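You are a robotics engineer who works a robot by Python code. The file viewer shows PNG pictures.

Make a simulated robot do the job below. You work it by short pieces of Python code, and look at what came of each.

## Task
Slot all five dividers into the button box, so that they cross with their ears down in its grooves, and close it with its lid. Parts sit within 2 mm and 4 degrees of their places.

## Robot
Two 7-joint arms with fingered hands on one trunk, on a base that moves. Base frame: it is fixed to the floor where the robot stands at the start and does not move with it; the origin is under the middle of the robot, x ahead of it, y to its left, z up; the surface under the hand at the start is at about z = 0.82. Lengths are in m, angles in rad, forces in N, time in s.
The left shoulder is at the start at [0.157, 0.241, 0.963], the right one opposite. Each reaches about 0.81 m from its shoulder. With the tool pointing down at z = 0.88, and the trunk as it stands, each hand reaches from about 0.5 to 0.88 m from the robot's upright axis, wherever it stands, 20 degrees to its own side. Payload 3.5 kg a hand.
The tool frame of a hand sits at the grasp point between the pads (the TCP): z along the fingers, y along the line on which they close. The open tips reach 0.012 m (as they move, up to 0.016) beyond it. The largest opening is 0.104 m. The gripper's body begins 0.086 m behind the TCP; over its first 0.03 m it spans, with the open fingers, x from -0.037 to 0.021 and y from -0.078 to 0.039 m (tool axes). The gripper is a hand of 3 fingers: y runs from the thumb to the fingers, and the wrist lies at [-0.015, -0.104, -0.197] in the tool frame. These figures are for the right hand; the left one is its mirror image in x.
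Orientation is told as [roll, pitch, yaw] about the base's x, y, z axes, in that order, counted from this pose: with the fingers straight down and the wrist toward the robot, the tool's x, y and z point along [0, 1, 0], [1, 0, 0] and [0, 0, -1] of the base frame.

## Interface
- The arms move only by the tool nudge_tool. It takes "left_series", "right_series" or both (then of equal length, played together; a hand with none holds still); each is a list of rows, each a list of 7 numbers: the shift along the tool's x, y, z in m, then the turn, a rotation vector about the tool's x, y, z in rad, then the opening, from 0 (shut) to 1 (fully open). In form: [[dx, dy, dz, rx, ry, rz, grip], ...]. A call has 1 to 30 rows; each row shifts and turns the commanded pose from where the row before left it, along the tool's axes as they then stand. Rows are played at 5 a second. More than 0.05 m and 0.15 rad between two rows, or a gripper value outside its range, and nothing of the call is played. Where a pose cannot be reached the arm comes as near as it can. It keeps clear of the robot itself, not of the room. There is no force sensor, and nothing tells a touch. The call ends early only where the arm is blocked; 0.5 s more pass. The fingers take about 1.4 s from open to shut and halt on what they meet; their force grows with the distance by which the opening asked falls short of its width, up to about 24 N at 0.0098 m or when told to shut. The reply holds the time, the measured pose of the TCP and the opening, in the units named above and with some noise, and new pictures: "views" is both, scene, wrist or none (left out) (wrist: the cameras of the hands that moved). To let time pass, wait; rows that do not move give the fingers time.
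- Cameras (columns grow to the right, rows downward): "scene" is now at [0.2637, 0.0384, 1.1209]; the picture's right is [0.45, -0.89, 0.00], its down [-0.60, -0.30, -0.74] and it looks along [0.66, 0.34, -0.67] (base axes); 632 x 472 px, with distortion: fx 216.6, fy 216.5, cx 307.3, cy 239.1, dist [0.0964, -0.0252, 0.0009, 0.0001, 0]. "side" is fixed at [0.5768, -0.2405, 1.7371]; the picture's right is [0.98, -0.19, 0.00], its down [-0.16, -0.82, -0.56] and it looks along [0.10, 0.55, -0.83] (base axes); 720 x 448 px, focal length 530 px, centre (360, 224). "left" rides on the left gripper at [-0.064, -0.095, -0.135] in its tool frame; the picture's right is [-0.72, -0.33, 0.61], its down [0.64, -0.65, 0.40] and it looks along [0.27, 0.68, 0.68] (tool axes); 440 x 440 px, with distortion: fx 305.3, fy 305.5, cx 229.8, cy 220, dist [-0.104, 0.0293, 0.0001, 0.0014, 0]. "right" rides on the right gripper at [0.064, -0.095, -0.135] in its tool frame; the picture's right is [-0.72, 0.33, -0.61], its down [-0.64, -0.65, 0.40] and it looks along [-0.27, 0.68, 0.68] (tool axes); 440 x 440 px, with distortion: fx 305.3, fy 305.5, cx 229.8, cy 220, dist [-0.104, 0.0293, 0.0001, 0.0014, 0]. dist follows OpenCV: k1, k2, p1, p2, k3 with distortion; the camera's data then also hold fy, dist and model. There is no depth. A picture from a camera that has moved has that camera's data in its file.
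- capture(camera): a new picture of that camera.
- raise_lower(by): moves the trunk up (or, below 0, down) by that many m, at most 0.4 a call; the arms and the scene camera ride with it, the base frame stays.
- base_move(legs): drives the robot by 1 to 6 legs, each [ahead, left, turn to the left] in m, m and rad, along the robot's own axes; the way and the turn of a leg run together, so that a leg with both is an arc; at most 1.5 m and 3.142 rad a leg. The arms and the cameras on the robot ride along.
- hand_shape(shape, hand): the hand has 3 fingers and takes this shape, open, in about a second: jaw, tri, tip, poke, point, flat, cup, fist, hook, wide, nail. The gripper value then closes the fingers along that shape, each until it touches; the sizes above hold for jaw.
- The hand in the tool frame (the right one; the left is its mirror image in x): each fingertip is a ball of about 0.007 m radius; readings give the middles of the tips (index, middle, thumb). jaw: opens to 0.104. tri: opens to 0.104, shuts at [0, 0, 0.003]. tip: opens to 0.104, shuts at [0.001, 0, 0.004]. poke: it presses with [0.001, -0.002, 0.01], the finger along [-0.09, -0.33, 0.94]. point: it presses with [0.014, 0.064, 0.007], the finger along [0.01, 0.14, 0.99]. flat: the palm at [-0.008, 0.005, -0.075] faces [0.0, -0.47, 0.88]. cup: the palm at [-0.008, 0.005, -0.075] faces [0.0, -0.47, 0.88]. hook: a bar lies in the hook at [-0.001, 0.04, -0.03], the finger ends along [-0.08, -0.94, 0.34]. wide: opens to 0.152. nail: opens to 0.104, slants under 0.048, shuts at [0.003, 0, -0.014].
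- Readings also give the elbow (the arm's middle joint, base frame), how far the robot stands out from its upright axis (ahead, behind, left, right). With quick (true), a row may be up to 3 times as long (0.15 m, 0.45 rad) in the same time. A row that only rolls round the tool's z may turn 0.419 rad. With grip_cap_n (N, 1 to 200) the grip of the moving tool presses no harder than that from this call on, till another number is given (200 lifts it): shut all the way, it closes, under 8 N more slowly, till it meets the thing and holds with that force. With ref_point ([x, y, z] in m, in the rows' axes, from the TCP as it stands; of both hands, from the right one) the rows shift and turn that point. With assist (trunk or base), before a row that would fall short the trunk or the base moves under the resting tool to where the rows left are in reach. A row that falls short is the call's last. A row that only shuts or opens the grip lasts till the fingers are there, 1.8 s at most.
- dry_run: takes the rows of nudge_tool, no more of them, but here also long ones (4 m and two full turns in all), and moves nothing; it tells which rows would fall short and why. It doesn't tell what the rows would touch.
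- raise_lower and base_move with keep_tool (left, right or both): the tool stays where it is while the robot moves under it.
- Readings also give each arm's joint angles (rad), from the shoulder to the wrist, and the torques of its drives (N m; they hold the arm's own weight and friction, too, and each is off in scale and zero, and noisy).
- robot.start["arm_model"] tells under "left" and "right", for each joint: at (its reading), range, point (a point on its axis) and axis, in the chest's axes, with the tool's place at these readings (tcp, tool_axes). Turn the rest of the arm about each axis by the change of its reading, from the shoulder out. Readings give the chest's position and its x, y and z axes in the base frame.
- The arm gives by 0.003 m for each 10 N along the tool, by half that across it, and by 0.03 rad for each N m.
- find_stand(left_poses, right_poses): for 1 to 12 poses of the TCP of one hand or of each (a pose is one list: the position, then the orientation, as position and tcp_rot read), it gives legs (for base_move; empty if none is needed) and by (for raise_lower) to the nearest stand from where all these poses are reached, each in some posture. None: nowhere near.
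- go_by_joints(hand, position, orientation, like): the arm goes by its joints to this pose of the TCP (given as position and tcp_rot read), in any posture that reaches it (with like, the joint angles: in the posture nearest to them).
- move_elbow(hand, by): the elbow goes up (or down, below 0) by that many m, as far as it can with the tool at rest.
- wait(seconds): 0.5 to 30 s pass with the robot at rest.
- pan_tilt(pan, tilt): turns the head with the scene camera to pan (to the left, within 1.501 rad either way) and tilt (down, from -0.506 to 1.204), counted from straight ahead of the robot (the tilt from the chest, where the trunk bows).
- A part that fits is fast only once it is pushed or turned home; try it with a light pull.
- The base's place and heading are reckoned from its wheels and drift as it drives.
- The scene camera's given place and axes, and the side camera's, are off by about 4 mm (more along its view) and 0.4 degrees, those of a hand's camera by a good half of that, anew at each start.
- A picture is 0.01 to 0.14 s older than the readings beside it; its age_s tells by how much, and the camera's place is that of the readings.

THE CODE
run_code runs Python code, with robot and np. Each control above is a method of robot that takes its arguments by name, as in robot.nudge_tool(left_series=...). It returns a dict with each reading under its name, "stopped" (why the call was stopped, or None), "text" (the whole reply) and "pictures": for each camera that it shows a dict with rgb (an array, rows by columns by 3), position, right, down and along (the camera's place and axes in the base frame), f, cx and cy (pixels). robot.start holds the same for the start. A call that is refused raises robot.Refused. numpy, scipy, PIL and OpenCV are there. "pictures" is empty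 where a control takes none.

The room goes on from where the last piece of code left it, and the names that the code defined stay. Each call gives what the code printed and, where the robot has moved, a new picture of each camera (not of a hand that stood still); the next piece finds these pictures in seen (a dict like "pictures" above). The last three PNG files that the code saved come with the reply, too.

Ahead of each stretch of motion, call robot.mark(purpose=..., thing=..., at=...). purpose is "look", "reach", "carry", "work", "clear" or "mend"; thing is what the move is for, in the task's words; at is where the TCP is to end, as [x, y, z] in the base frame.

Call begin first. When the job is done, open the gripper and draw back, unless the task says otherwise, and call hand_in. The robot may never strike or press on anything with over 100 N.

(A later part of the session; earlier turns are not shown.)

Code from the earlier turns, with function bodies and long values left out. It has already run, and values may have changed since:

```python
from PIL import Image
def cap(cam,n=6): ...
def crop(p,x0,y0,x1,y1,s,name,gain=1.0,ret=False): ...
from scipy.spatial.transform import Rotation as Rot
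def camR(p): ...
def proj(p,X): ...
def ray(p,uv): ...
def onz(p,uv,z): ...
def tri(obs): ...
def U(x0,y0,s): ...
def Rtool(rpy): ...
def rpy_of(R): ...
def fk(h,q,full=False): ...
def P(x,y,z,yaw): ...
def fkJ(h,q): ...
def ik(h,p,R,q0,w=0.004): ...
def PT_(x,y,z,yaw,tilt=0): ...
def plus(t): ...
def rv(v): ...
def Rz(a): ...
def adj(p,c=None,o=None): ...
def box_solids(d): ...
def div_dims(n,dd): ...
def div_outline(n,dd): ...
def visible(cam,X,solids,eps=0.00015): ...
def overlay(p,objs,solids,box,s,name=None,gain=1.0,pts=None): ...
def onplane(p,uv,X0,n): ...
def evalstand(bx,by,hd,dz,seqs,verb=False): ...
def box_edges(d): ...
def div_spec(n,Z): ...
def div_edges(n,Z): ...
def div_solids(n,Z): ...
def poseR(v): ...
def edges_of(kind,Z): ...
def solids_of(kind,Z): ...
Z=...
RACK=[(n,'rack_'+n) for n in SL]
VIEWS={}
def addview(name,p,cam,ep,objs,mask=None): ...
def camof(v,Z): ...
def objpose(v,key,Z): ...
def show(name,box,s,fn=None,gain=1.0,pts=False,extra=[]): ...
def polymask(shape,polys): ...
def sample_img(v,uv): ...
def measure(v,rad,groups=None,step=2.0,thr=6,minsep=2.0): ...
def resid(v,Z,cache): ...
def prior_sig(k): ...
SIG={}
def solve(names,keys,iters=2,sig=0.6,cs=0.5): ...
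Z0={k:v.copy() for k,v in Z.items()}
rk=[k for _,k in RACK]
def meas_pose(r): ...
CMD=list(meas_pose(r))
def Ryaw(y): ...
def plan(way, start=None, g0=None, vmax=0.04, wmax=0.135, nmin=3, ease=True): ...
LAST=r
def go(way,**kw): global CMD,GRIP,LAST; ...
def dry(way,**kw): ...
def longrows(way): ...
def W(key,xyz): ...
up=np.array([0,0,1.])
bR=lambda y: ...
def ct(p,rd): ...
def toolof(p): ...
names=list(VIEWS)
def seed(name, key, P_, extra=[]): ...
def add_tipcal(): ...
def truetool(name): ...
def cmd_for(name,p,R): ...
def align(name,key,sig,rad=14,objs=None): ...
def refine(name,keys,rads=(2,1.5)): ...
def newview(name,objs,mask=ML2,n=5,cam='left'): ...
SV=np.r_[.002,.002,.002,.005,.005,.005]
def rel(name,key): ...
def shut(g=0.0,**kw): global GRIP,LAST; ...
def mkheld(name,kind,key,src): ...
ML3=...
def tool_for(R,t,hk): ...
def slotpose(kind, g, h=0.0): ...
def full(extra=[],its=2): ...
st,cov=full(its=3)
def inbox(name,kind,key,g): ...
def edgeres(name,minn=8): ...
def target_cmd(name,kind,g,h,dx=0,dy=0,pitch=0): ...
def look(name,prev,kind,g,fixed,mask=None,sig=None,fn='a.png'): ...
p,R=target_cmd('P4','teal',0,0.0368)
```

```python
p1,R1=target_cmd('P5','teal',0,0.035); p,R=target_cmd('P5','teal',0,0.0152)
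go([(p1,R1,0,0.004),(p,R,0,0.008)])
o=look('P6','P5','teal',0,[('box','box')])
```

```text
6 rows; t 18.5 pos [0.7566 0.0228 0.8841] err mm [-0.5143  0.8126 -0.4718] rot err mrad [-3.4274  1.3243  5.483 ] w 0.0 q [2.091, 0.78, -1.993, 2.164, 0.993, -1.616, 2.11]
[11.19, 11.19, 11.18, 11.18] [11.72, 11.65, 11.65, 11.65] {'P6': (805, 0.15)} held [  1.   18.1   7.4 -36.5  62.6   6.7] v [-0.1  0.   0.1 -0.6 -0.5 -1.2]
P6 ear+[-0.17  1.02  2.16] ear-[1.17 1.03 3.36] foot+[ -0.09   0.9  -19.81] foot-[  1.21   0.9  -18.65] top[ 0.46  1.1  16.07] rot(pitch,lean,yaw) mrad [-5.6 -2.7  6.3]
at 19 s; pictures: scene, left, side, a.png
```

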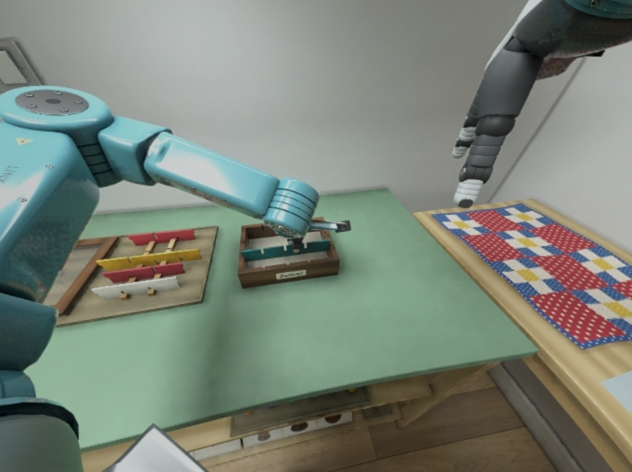

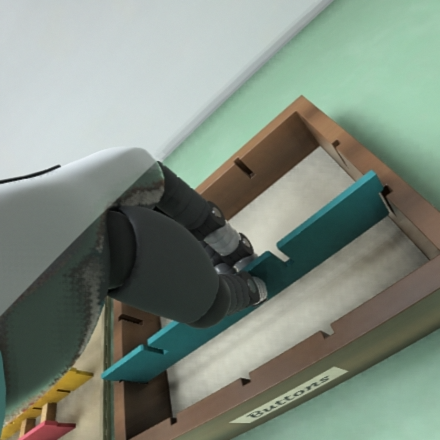

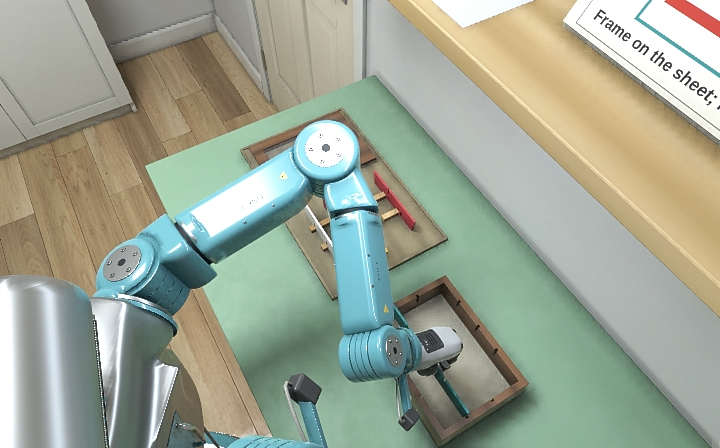

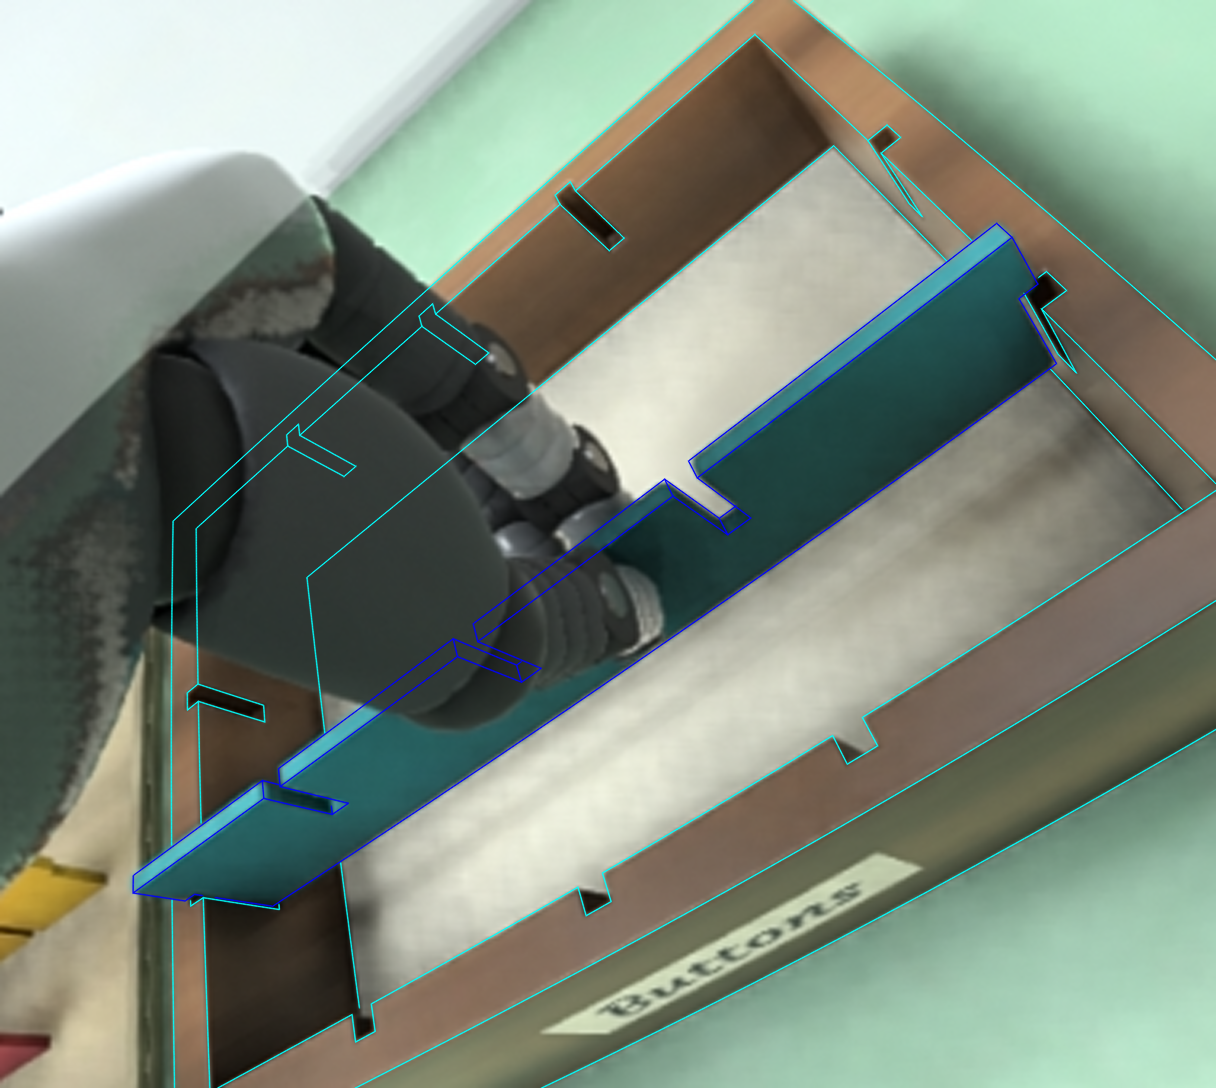

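```python
p,R=target_cmd('P6','teal',0,0.0146)
go([(p,R,0)],nmin=2,ease=False)
o=look('P7','P6','teal',0,[('box','box')],fn=None)
show('P7',(340,150,420,230),10,'a.png',1.4); show('P7',(90,340,170,410),10,'b.png',1.4)
```

```text
2 rows; t 19.3 pos [0.7571 0.0215 0.8819] err mm [ 0.196   0.7087 -1.0963] rot err mrad [ 1.718  -2.6167  5.309 ] w 0.0 q [2.087, 0.77, -1.995, 2.159, 0.991, -1.616, 2.101]
[11.08, 11.07, 11.05, 11.05] [11.5, 11.44, 11.43, 11.38] {'P7': (782, 0.13)} held [  0.7  17.9   7.5 -26.1  61.3   8. ] v [-0.6  1.  -0.6  1.4  2.8 -2.4]
P7 ear+[-1.09 -0.96  1.15] ear-[ 0.39 -0.95  0.43] foot+[ -0.93  -0.89 -20.85] foot-[  0.5   -0.88 -21.55] top[-0.43 -1.   14.1 ] rot(pitch,lean,yaw) mrad [ 3.4 -6.   6.9]
at 19 s; pictures: scene, side, a.png, b.png
```

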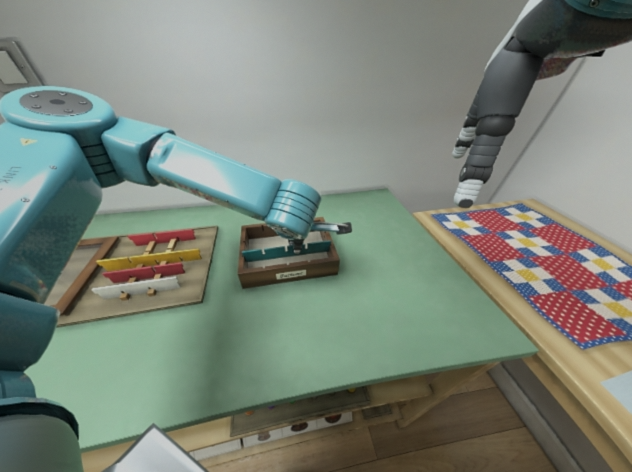

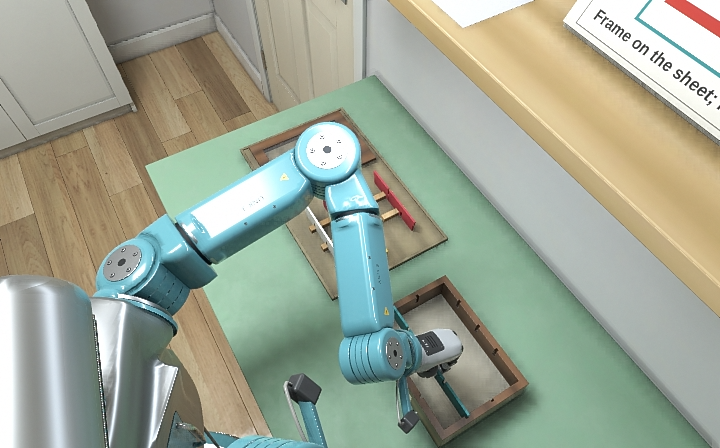

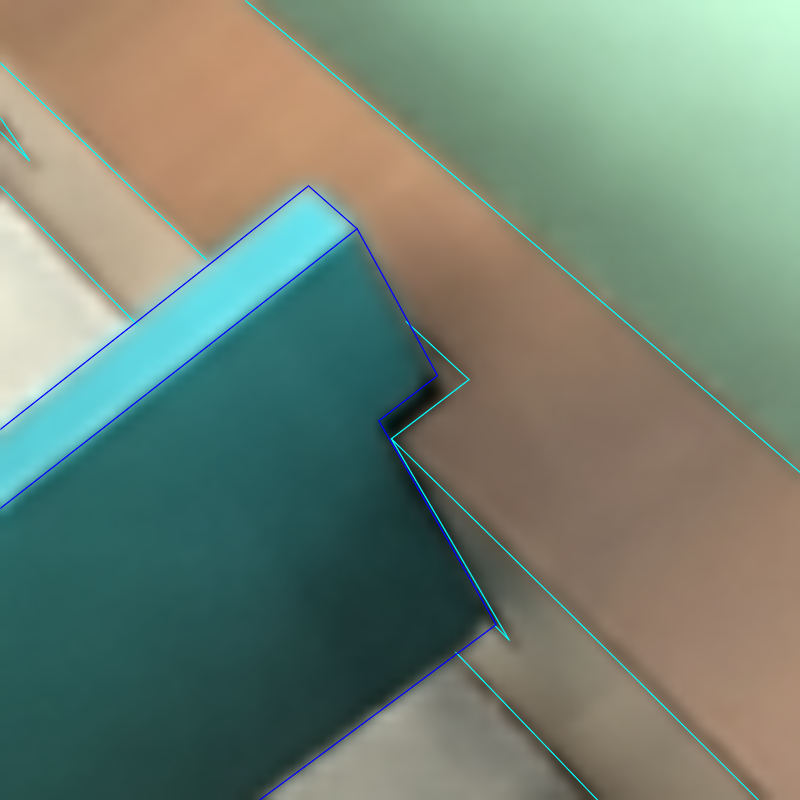

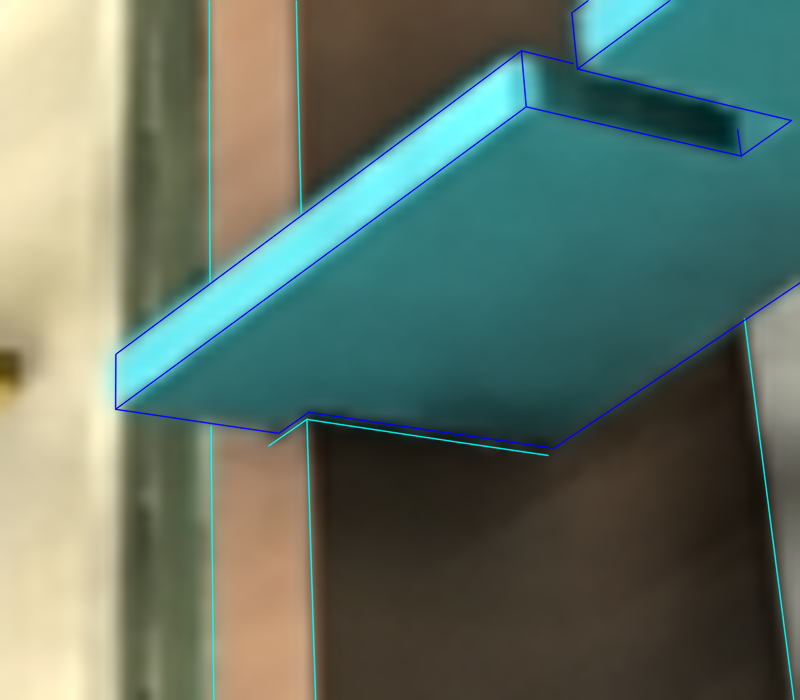

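```python
def step(name,kind,g,h,pitch=0,gain=1.0,dx=0,dy=0,yaw=0,gy=None):
    # command that takes the held divider toward its slot pose; lateral and turning errors are corrected by 'gain'
    hk='held_'+name; R,t=objpose(VIEWS[name],hk,Z); Rs,ts=slotpose(kind,g); eh=Z['dd'][5]
    e=Rot.from_matrix(Rs.T@R).as_euler('xyz'); c=(R@np.array([0,0,-eh])+t-ts)@Rs
    e2=np.array([pitch+(1-gain)*(e[0]-pitch)*0,(1-gain)*e[1],yaw+(1-gain)*e[2]]); c2=np.array([dx+(1-gain)*c[0],dy+(1-(gain if gy is None else gy))*c[1],h-eh])
    R2=Rs@Rot.from_euler('xyz',e2).as_matrix(); t2=ts+Rs@c2-R2@np.array([0,0,-eh])
    return cmd_for(name,*tool_for(R2,t2,hk))
p,R=step('P7','teal',0,0.0125,pitch=0.011,gain=0.8,gy=0.6); print((p-CMD[0])*1000,Rot.from_matrix(R@CMD[1].T).as_rotvec()*1000)
go([(p,R,0)],nmin=2,ease=False)
o=look('P8','P7','teal',0,[('box','box')],fn=None)
def ends(name,kind,s=8,gain=1.5,fn='a.png'):
    v=VIEWS[name]; R,t=objpose(v,'held_'+name,Z); l=div_spec(kind,Z)[0]; ims=[]
    for sg in (1,-1):
        u=proj(camof(v,Z),R@np.array([0,sg*l,-0.015])+t)[0]; x0=int(np.clip(u[0]-40,0,360)); y0=int(np.clip(u[1]-40,0,360))
        ims.append(np.vstack([show(name,(x0,y0,x0+80,y0+80),s,None,gain),crop(v['p'],x0,y0,x0+80,y0+80,s,None,gain,True)]))
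    Image.fromarray(np.hstack(ims)).save(fn)
ends('P8','teal',7)
```

```text
[ 0.0184  0.5675 -1.7426] [ 5.5662  7.0815 -5.4616]
2 rows; t 19.9 pos [0.7569 0.0206 0.8827] err mm [-0.0224 -0.7589  1.4463] rot err mrad [-3.0249 -0.7978  0.0182] w 0.0 q [2.086, 0.778, -1.995, 2.159, 0.991, -1.606, 2.089]
[11.25, 11.25, 11.24, 11.22] [11.53, 11.48, 11.44, 11.41] {'P8': (800, 0.15)} held [  0.7  17.9   7.5 -25.3  61.7   8.8] v [ 1.2  0.2 -0.3  0.2  0.7 -0.8]
P8 ear+[-0.07  0.05 -0.2 ] ear-[-0.21  0.06 -1.26] foot+[ -0.14   0.16 -22.2 ] foot-[ -0.27   0.16 -23.23] top[-0.1  -0.01 12.58] rot(pitch,lean,yaw) mrad [ 4.9  3.1 -0.6]
at 20 s; pictures: scene, side, a.png
```

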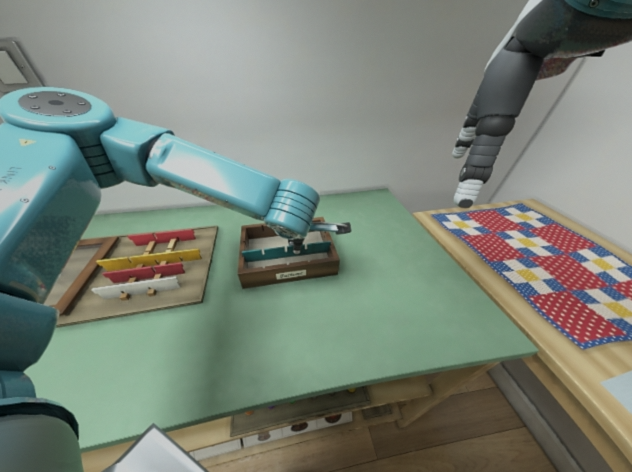

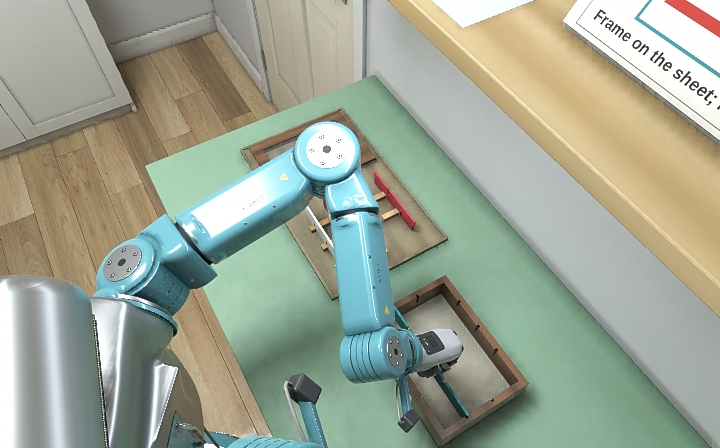

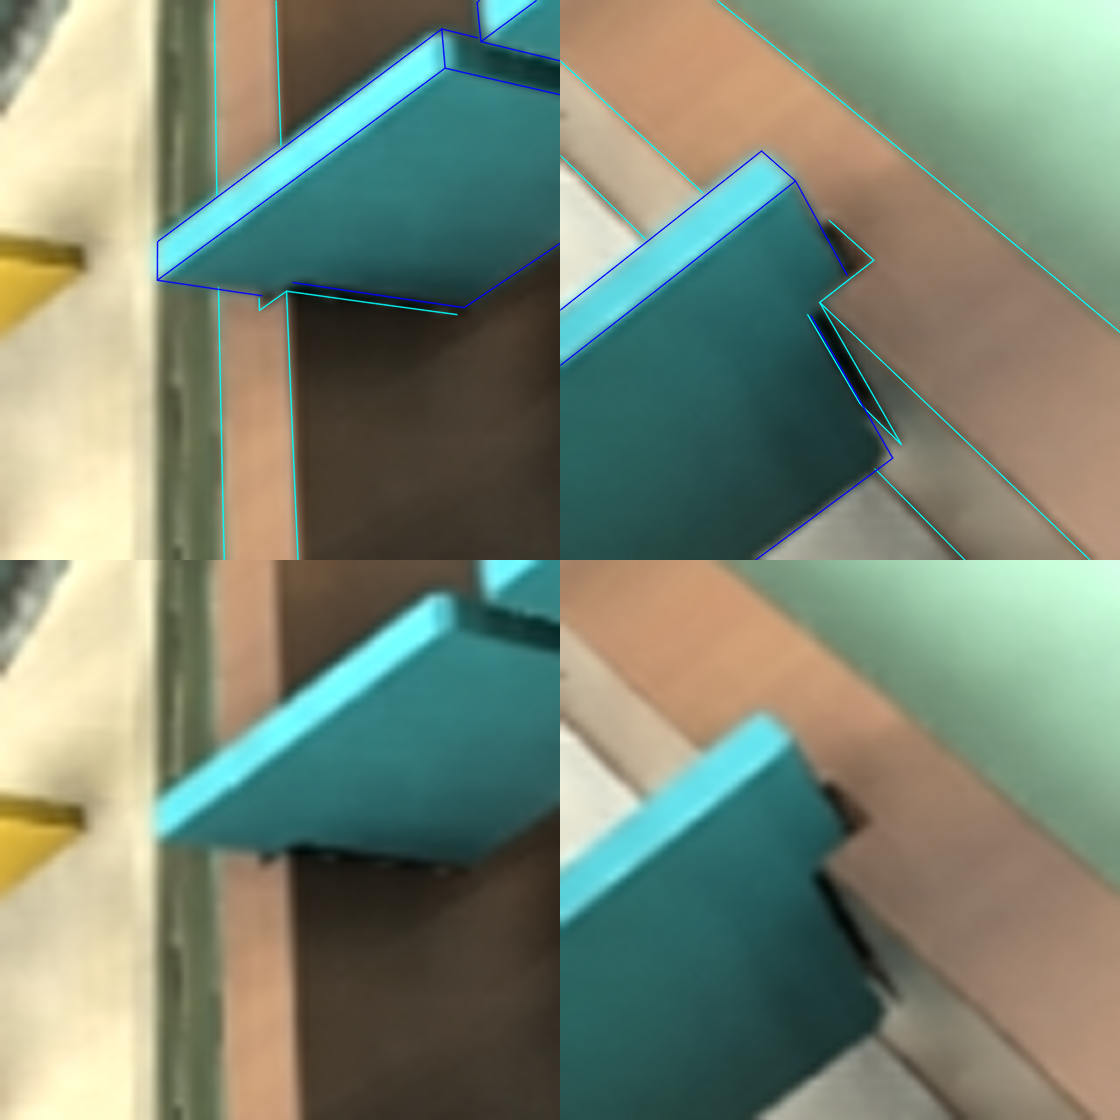

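```python
p0,Rc=CMD
go([(p0-0.003*up,Rc,0,0.002),(p0-0.0212*up,Rc,0,0.006)])
o=look('P9','P8','teal',0,[('box','box')])
print(LAST['left_joint torques'])
```

```text
7 rows; t 21.6 pos [0.7573 0.021  0.8607] err mm [ 0.3776 -0.3589  0.6463] rot err mrad [-3.0249 -0.7978  0.0182] w 0.0 q [2.035, 0.768, -2.012, 2.149, 0.939, -1.59, 2.115]
[10.4, 10.38, 10.38, 10.38] [11.79, 11.79, 11.78, 11.78] {'P9': (848, 0.14)} held [  0.8  17.9   7.5 -25.1  68.6   2.2] v [ 0.2 -0.4  0.3 -1.6 -0.2 -0.2]
P9 ear+[ -0.32  -0.2  -21.31] ear-[ -0.59  -0.2  -21.06] foot+[ -0.55  -0.22 -43.29] foot-[ -0.8   -0.22 -43.04] top[-0.32 -0.18 -7.87] rot(pitch,lean,yaw) mrad [-1.2 10.  -1.2]
[11.69, -1.09, 6.46, -0.58, -0.53, -0.1, 0.06]
at 22 s; pictures: scene, left, side, a.png
```

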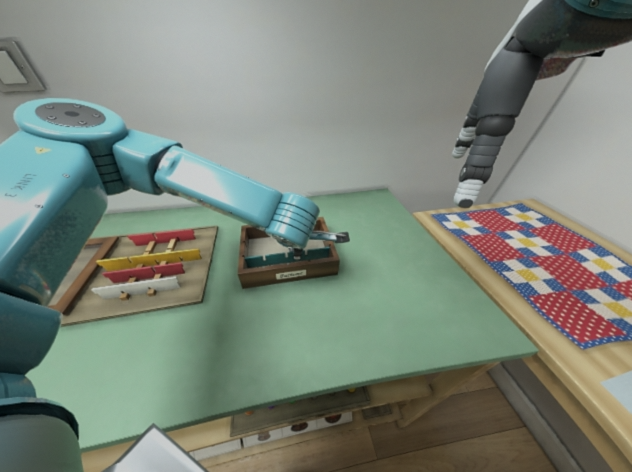

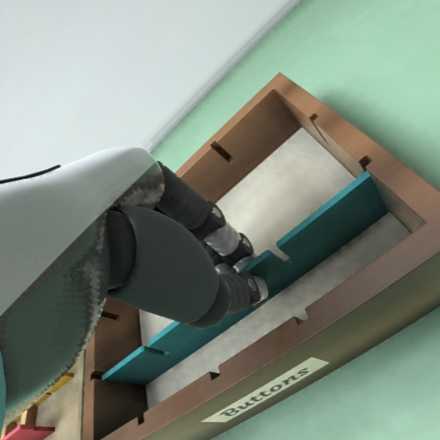

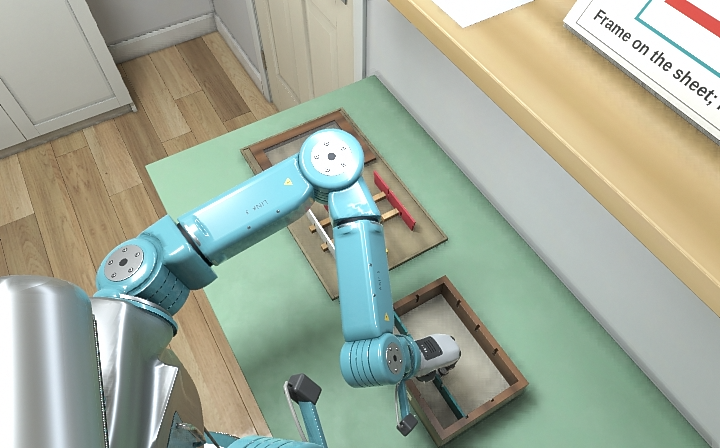

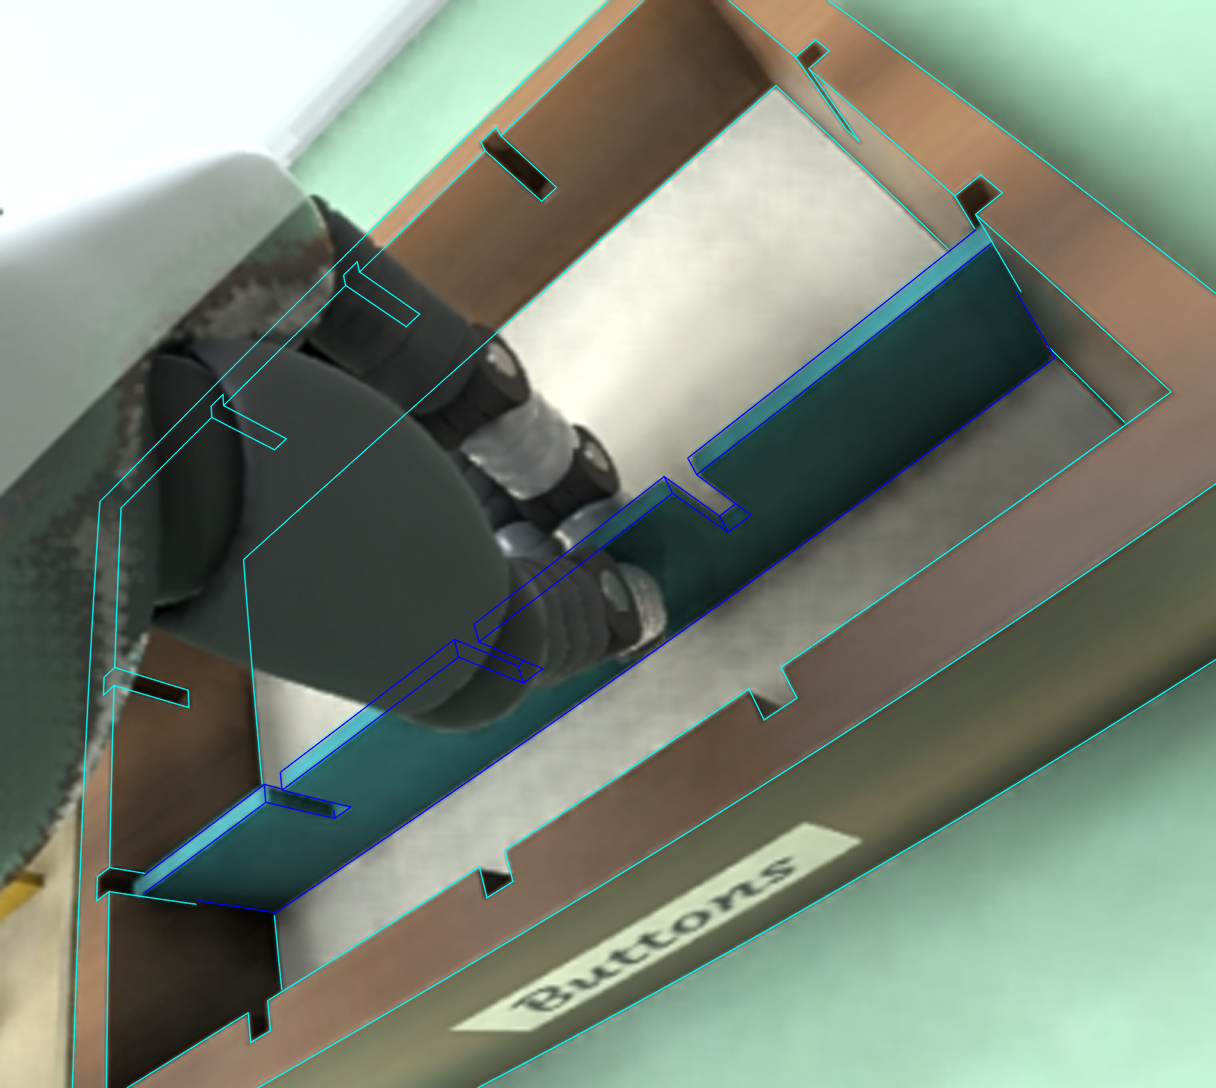

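```python
def mkin(name,kind):
    R,t=objpose(VIEWS[name],'held_'+name,Z); e=Rot.from_matrix(R).as_euler('xyz'); k='in_'+kind
    Z[k]=np.r_[t,e[2],e[1],e[0]]; Z0[k]=Z[k].copy(); SIG[k]=np.r_[.002,.002,.002,.02,.05,.01]
mkin('P9','teal')
Z['held_nat']=np.array([0.0006,0.010,0.0075,-0.033,0.055,0])
pgr,Rgr=tool_for(*poseR(Z['rack_red2']),'held_nat'); pgc,Rgc=cmd_for('P9',pgr,Rgr); print(pgr,pgc,rpy_of(Rgr),rpy_of(Rgc))
p0,Rc=CMD
robot.mark(purpose='clear',thing='teal long divider',at=list(map(float,p0+0.045*up)))
shut(0.2)
way=[(p0+0.03*up,Rc,0.2,0.02),(p0*0.93+0.07*pgr+0.055*up,Rc,0.2),(0.1*p0+0.9*pgr+0.052*up,Rgr,0.2),(pgr+0.03*up,Rgr,0.2,0.025)]
d=dry(way)
if 'every row' in d['text']:
    robot.mark(purpose='reach',thing='far red short divider',at=list(map(float,pgr)))
    go(way)
    RK=[o for o in RACK if o[0]!='teal']
    newview('Q1',RK); print(align('Q1','v_Q1',SV),refine('Q1',['v_Q1'])[0],Z['v_Q1']*1000,rel('Q1','rack_red2'))
    show('Q1',(100,130,440,440),3.2,'a.png')
```

```text
[0.7805 0.3869 0.8539] [0.7794 0.3858 0.8547] [-0.0019 -0.0577  0.3728] [ 0.0041 -0.0576  0.3735]
t 23.0 w 0.021 [[-0.0059, 0.0172, 0.0042], [0.011, 0.0171, 0.0038], [0.0005, -0.0185, 0.0032]] None
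14 every row is in reach
left fingertips at the last pose, as now bent (base frame): [[0.798, 0.387, 0.88], [0.792, 0.402, 0.88], [0.764, 0.379, 0.879]]
14 rows; t 26.3 pos [0.7811 0.3865 0.883 ] err mm [ 0.6005 -0.3649 -0.901 ] rot err mrad [-3.292   2.6989 -0.9554] w 0.0216 q [2.285, 1.859, -2.009, 1.939, 0.941, -1.159, 0.876]
[10.85, 10.84, 10.84, 10.84] {'Q1': (204, 0.08)} [-0.4494 -0.2402 -1.1396 -1.111  -0.9178 -0.075 ] (array([ 1.1761, -9.5402, 20.7006]), array([ -3.7062, -52.2958,  32.4951]))
at 26 s; pictures: scene, left, side, a.png
```

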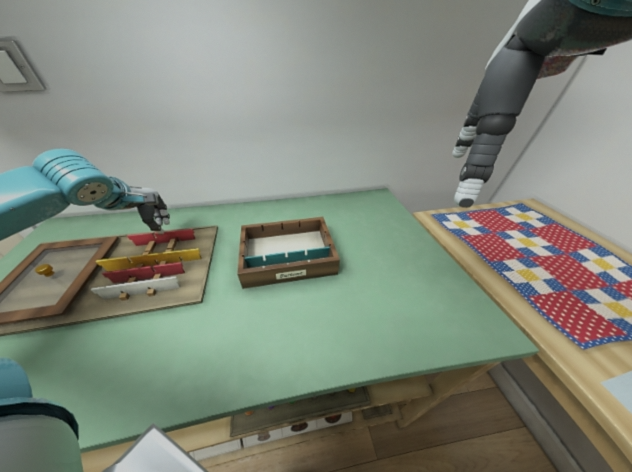

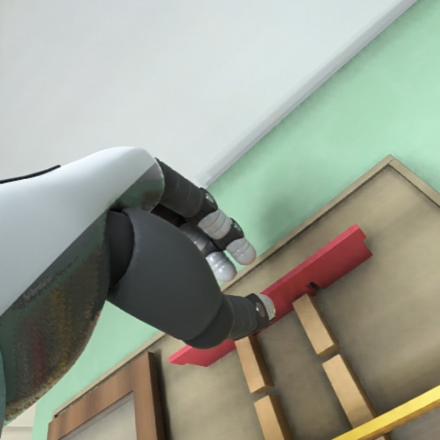

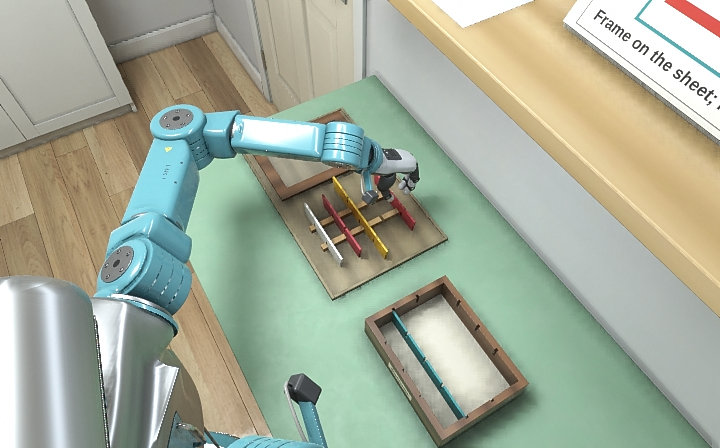

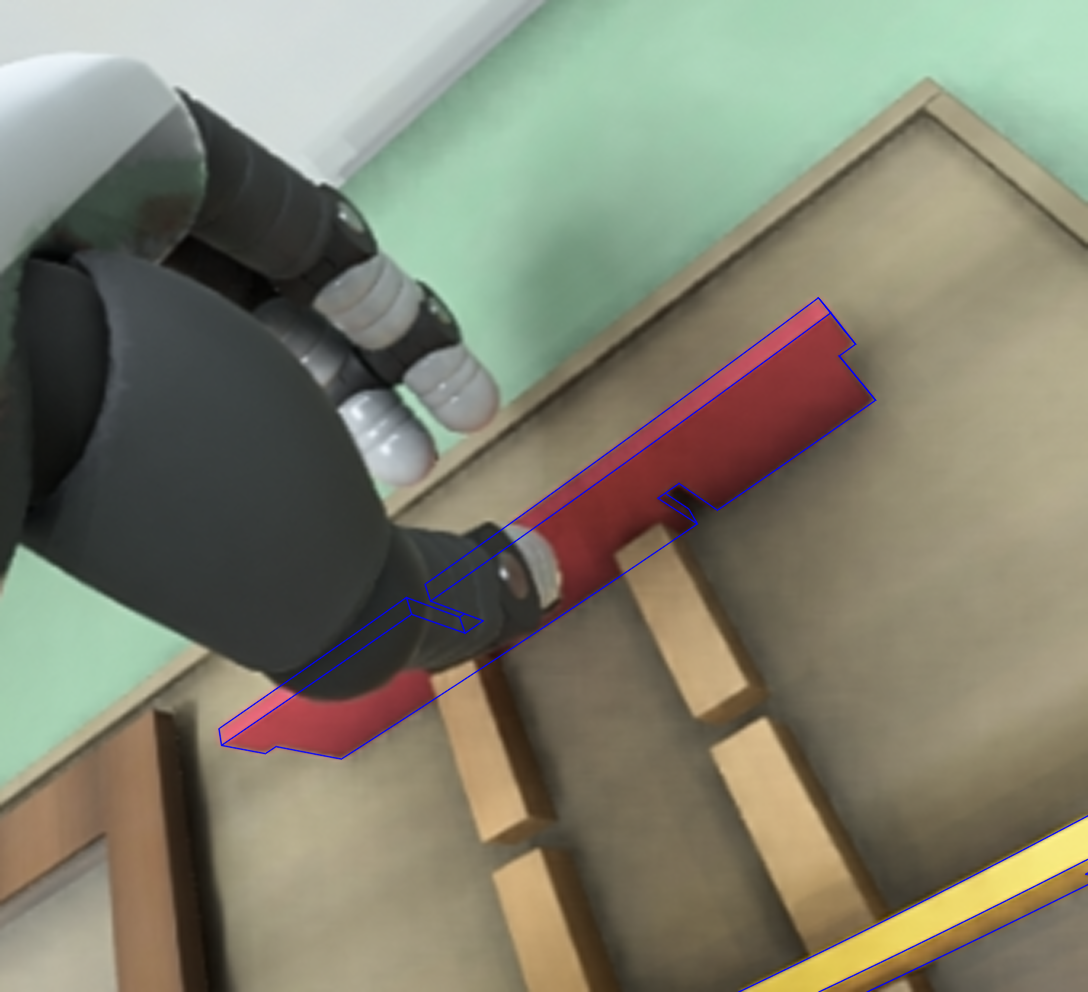

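```python
def grasp(view,key,hnat):
    pgr,Rgr=tool_for(*poseR(Z[key]),hnat); p,R=cmd_for(view,pgr,Rgr); print('corr',(p-CMD[0])*1000)
    go([(p+0.015*up,R,0.19,0.015),(p,R,0.15,0.01)]); shut()
grasp('Q1','rack_red2','held_nat')
ph,Rh=tool_for(*slotpose('red2',1,0.042),'held_nat')
def carryway(ph,Rh,zt=0.93,mid=None):
    p0,Rc=CMD; e0=rpy_of(Rc); e1=rpy_of(Rh); e1[2]=e0[2]+(mid if mid is not None else (e1[2]-e0[2]+np.pi)%(2*np.pi)-np.pi)
    way=[(p0+0.015*up,Rc,0,0.01),(p0+0.045*up,Rc,0,0.025)]
    for f,fr in [(0.15,0.15),(0.5,0.52),(0.88,0.92)]:
        way.append((np.r_[((1-f)*p0+f*ph)[:2],zt],Rtool((1-fr)*e0+fr*e1),0))
    return way+[(ph,Rh,0,0.025)]
way=carryway(ph,Rh); d=dry(way)
if 'every row' in d['text']:
    robot.mark(purpose='carry',thing='far red short divider',at=list(map(float,tool_for(*slotpose('red2',1,-0.008),'held_nat')[0])))
    go(way)
    FIX=[('box','box'),('teal','in_teal')]
    o=look('Q2','nat','red2',1,FIX,sig=np.r_[.002,.002,.002,.03,.05,.03])
```

```text
corr [ -0.7431  -0.7658 -28.2069]
5 rows; t 27.8 pos [0.7798 0.3853 0.8542] err mm [ 0.0435 -0.7992 -1.4942] rot err mrad [ 1.5774  4.255  -0.2116] w 0.0133 q [2.241, 1.852, -2.073, 1.936, 0.88, -1.077, 0.944]
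t 29.1 w 0.0003 [[-0.0068, 0.0048, 0.0043], [0.011, 0.0061, 0.004], [-0.0002, -0.0072, 0.0019]] None
18 every row is in reach
left fingertips at the last pose, as now bent (base frame): [[0.768, 0.043, 0.904], [0.785, 0.049, 0.904], [0.77, 0.057, 0.905]]
18 rows; t 33.1 pos [0.7728 0.0512 0.9074] err mm [ 0.5065 -0.4935 -1.727 ] rot err mrad [-4.9102  1.4941 -3.4236] w 0.0003 q [2.159, 1.216, -2.004, 1.885, 1.901, -0.771, -0.37]
[11.55, 11.55, 11.53, 11.52] [10.98, 10.98, 10.97, 10.96] {'Q2': (607, 0.13)} held [  0.7  11.5   7.5 -19.   89.6 -34. ] v [-1.4 -0.1  0.9 -0.1  0.8  0. ]
Q2 ear+[ 0.33  3.38 23.04] ear-[ 2.52  3.5  28.63] foot+[-0.28  2.59  1.21] foot-[1.8  2.7  6.54] top[ 1.83  3.93 39.13] rot(pitch,lean,yaw) mrad [-36.   30.6  13. ]
at 33 s; pictures: scene, left, side, a.png
```

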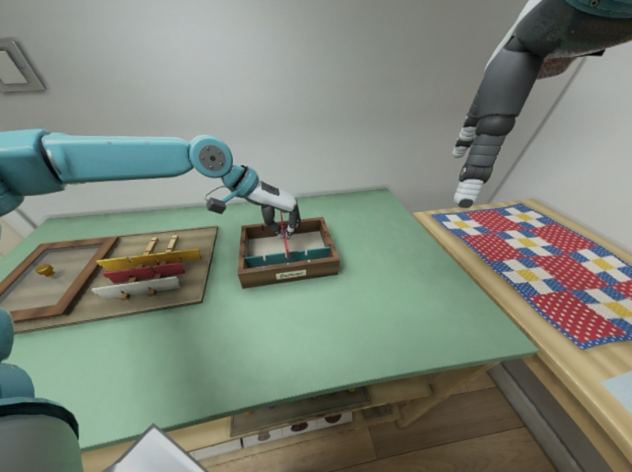

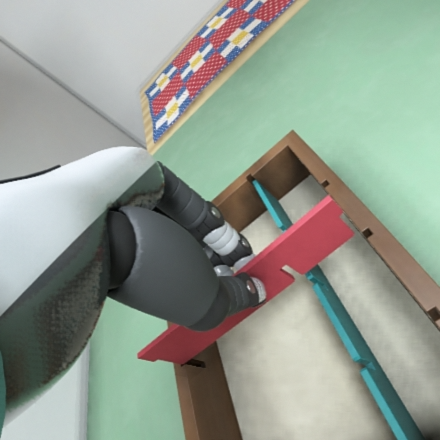

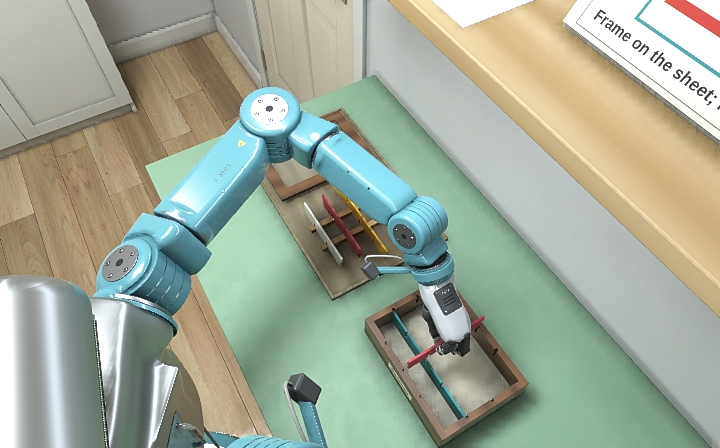

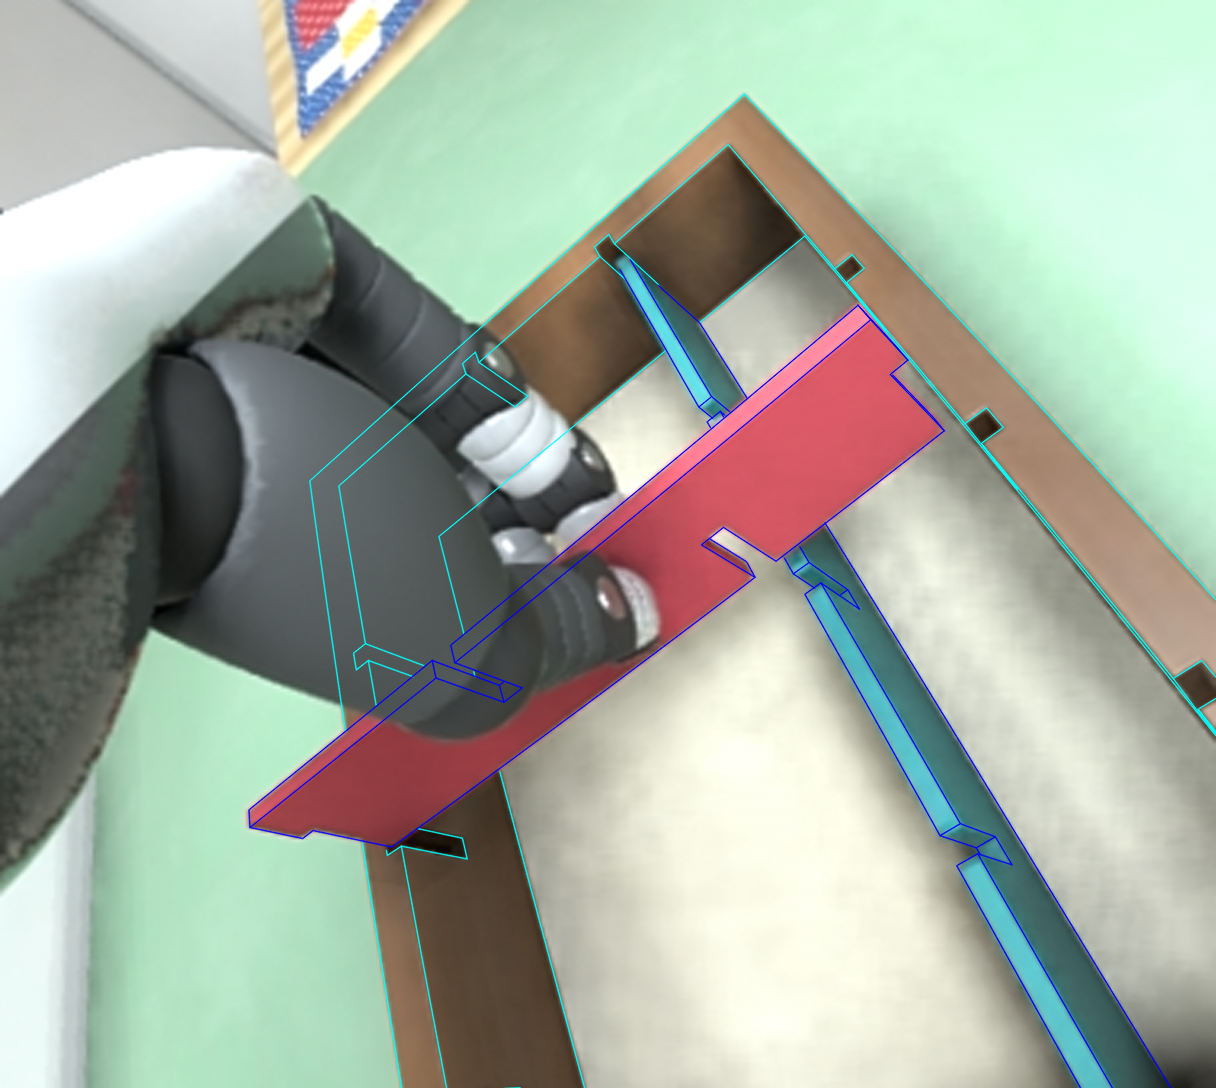

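```python
for n in ['P5','P6','P7','P8']: VIEWS[n]['wt']=0.5
VIEWS['P4']['skip']=()
st,cov=full(its=2); print(st)
print(Z['bd']*1000,Z['dd']*1000,Z['box'],Z['m_left']*1000)
def fixedpose(kind,g):
    R,t=poseR(Z['in_'+kind]); Rs,ts=slotpose(kind,g); print(kind,'in box: offs mm',((t-ts)@Rs*1000).round(2),'rot',(Rot.from_matrix(Rs.T@R).as_euler('xyz')*1000).round(1))
fixedpose('teal',0); inbox('Q2','red2','held_Q2',1)
p,R=step('Q2','red2',1,0.0372,dy=-0.0002)
go([(p,R,0)],nmin=3)
o=look('Q3','Q2','red2',1,FIX)
```

```text
{'Aside': (750, 0.11), 'Ascene': (292, 0.13), 'Aleft': (557, 0.14), 'Aright': (459, 0.13), 'Bscene': (274, 0.15), 'Bleft': (695, 0.12), 'Bright': (401, 0.11), 'Cscene': (268, 0.13), 'Cleft': (511, 0.11), 'Cright': (143, 0.14), 'P1': (589, 0.08), 'P2': (680, 0.08), 'P3': (670, 0.08), 'P4': (774, 0.13), 'P5': (776, 0.11), 'P6': (813, 0.12), 'P7': (781, 0.11), 'P8': (799, 0.13), 'P9': (852, 0.12), 'Q1': (202, 0.07), 'Q2': (547, 0.09)}
[173.2447 233.0068  11.6559  55.8158  43.6943   5.2129   4.5157  21.702  -32.9465  17.996  -44.871    5.0468  59.8829] [215.48   155.4104   3.9016  35.4408   3.5695  13.3369   5.144   18.1447] [ 0.7828  0.0513  0.8755  0.3418 -0.      0.    ] [-3.4267 -0.5666  0.4292  3.7024  3.1306 -1.7619]
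teal in box: offs mm [ 0.18 -0.41 -9.7 ] rot [-5.1 17.6 -2.2]
Q2 ear+[ 0.32  3.51 22.95] ear-[ 2.57  3.63 28.63] foot+[-0.24  2.7   1.  ] foot-[1.9  2.81 6.42] top[ 1.81  4.06 39.11] rot(pitch,lean,yaw) mrad [-36.6  28.3  13.5]
3 rows; t 34.1 pos [0.7685 0.051  0.905 ] err mm [ 0.5302 -1.0128 -1.787 ] rot err mrad [-3.3803  0.1785  1.1282] w 0.0003 q [2.154, 1.251, -2.007, 1.936, 1.85, -0.73, -0.365]
[11.84, 11.84, 11.84, 11.83] [11.1, 11.01, 10.98, 10.97] {'Q3': (622, 0.11)} held [  0.   12.2   8.5 -17.9  87.7 -34.9] v [-0.3 -0.4  1.9  0.4  0.1  0.2]
Q3 ear+[-0.1   0.18 23.82] ear-[ 0.17  0.18 23.59] foot+[-0.09  0.21  1.71] foot-[0.17 0.21 1.49] top[ 0.03  0.16 37.04] rot(pitch,lean,yaw) mrad [ 1.5 -0.2  1.8]
at 34 s; pictures: scene, left, side, a.png
```

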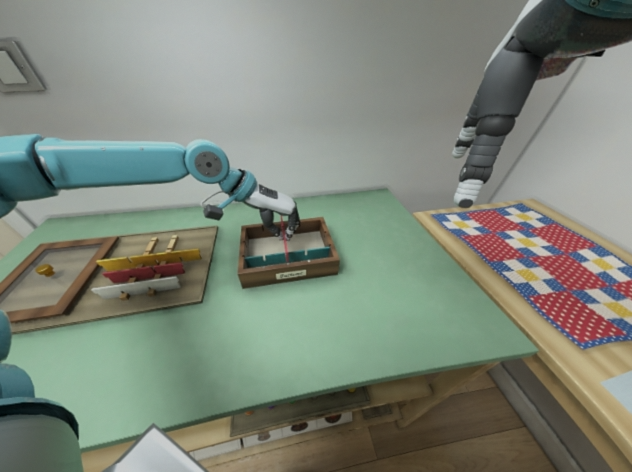

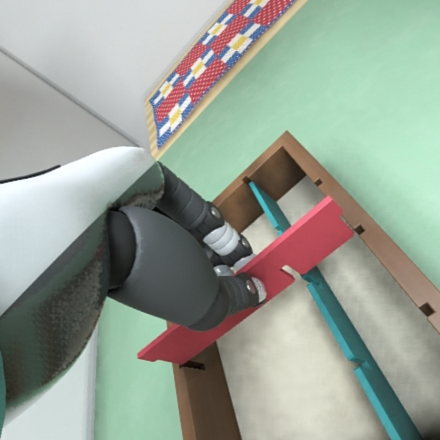

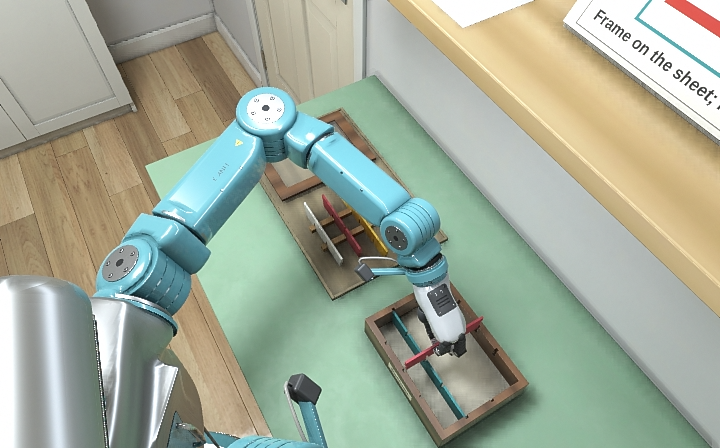

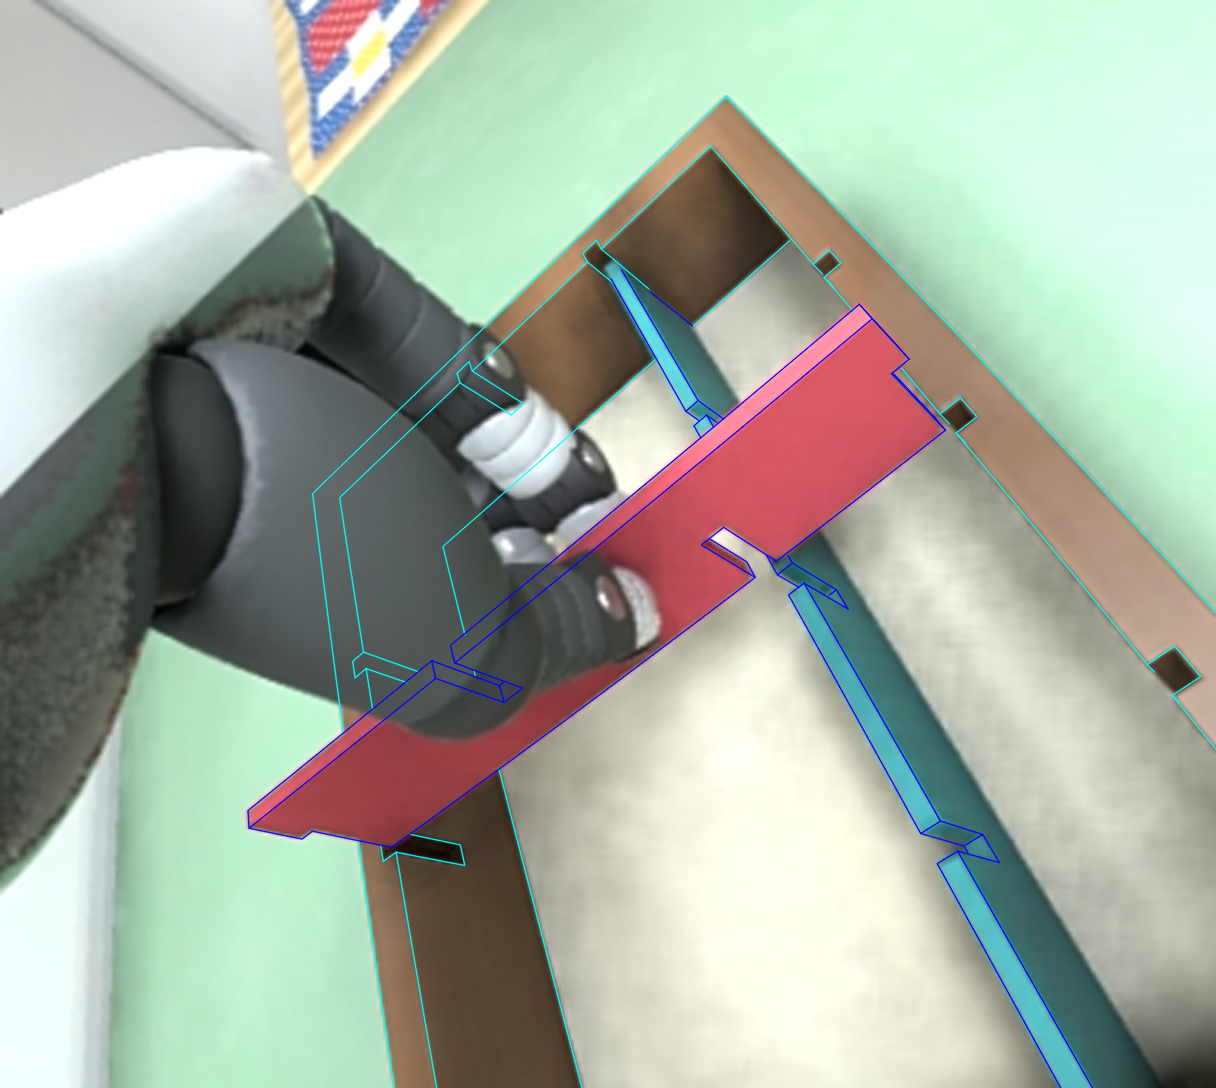

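```python
_bs=box_solids
def box_solids(d):
    s=_bs(d); lo,hi=s[4]; s[4]=(lo,(hi[0],hi[1],hi[2]-0.003)); return s
def refit(views,keys,its=3):
    for i in range(its):
        for n in views: measure(VIEWS[n],1.5,minsep=1.5)
        st,cov=solve(views,keys+['v_'+n for n in views]+[k for n in views for _,k in VIEWS[n]['objs'] if k.startswith('held')],cs=0.35)
    return st,cov
st,cov=refit(['Q2','Q3'],['in_teal']); print(st,cov['in_teal']*1000); fixedpose('teal',0); inbox('Q3','red2','held_Q3',1); inbox('P9','teal','held_P9',0)
show('Q3',(230,165,340,260),9,'a.png',1.3,pts=True); show('Q3',(280,250,440,440),5,'b.png',1.3,pts=True)
```

```text
{'Q2': (601, 0.09), 'Q3': (682, 0.11)} [0.2041 0.1584 0.5547 1.2234 1.8763 4.5397]
teal in box: offs mm [-0.05 -0.21 -8.59] rot [-7.4  8.4 -2.5]
Q3 ear+[-0.06  0.21 23.82] ear-[ 0.15  0.21 23.73] foot+[-0.06  0.23  1.71] foot-[0.14 0.23 1.62] top[ 0.04  0.21 37.11] rot(pitch,lean,yaw) mrad [0.6 0.  1.4]
P9 ear+[ -0.3   -0.09 -21.53] ear-[ -0.45  -0.09 -21.25] foot+[ -0.52  -0.12 -43.62] foot-[ -0.67  -0.12 -43.36] top[-0.24 -0.07 -8.05] rot(pitch,lean,yaw) mrad [-1.3 10.  -0.7]
at 34 s; pictures: a.png, b.png
```

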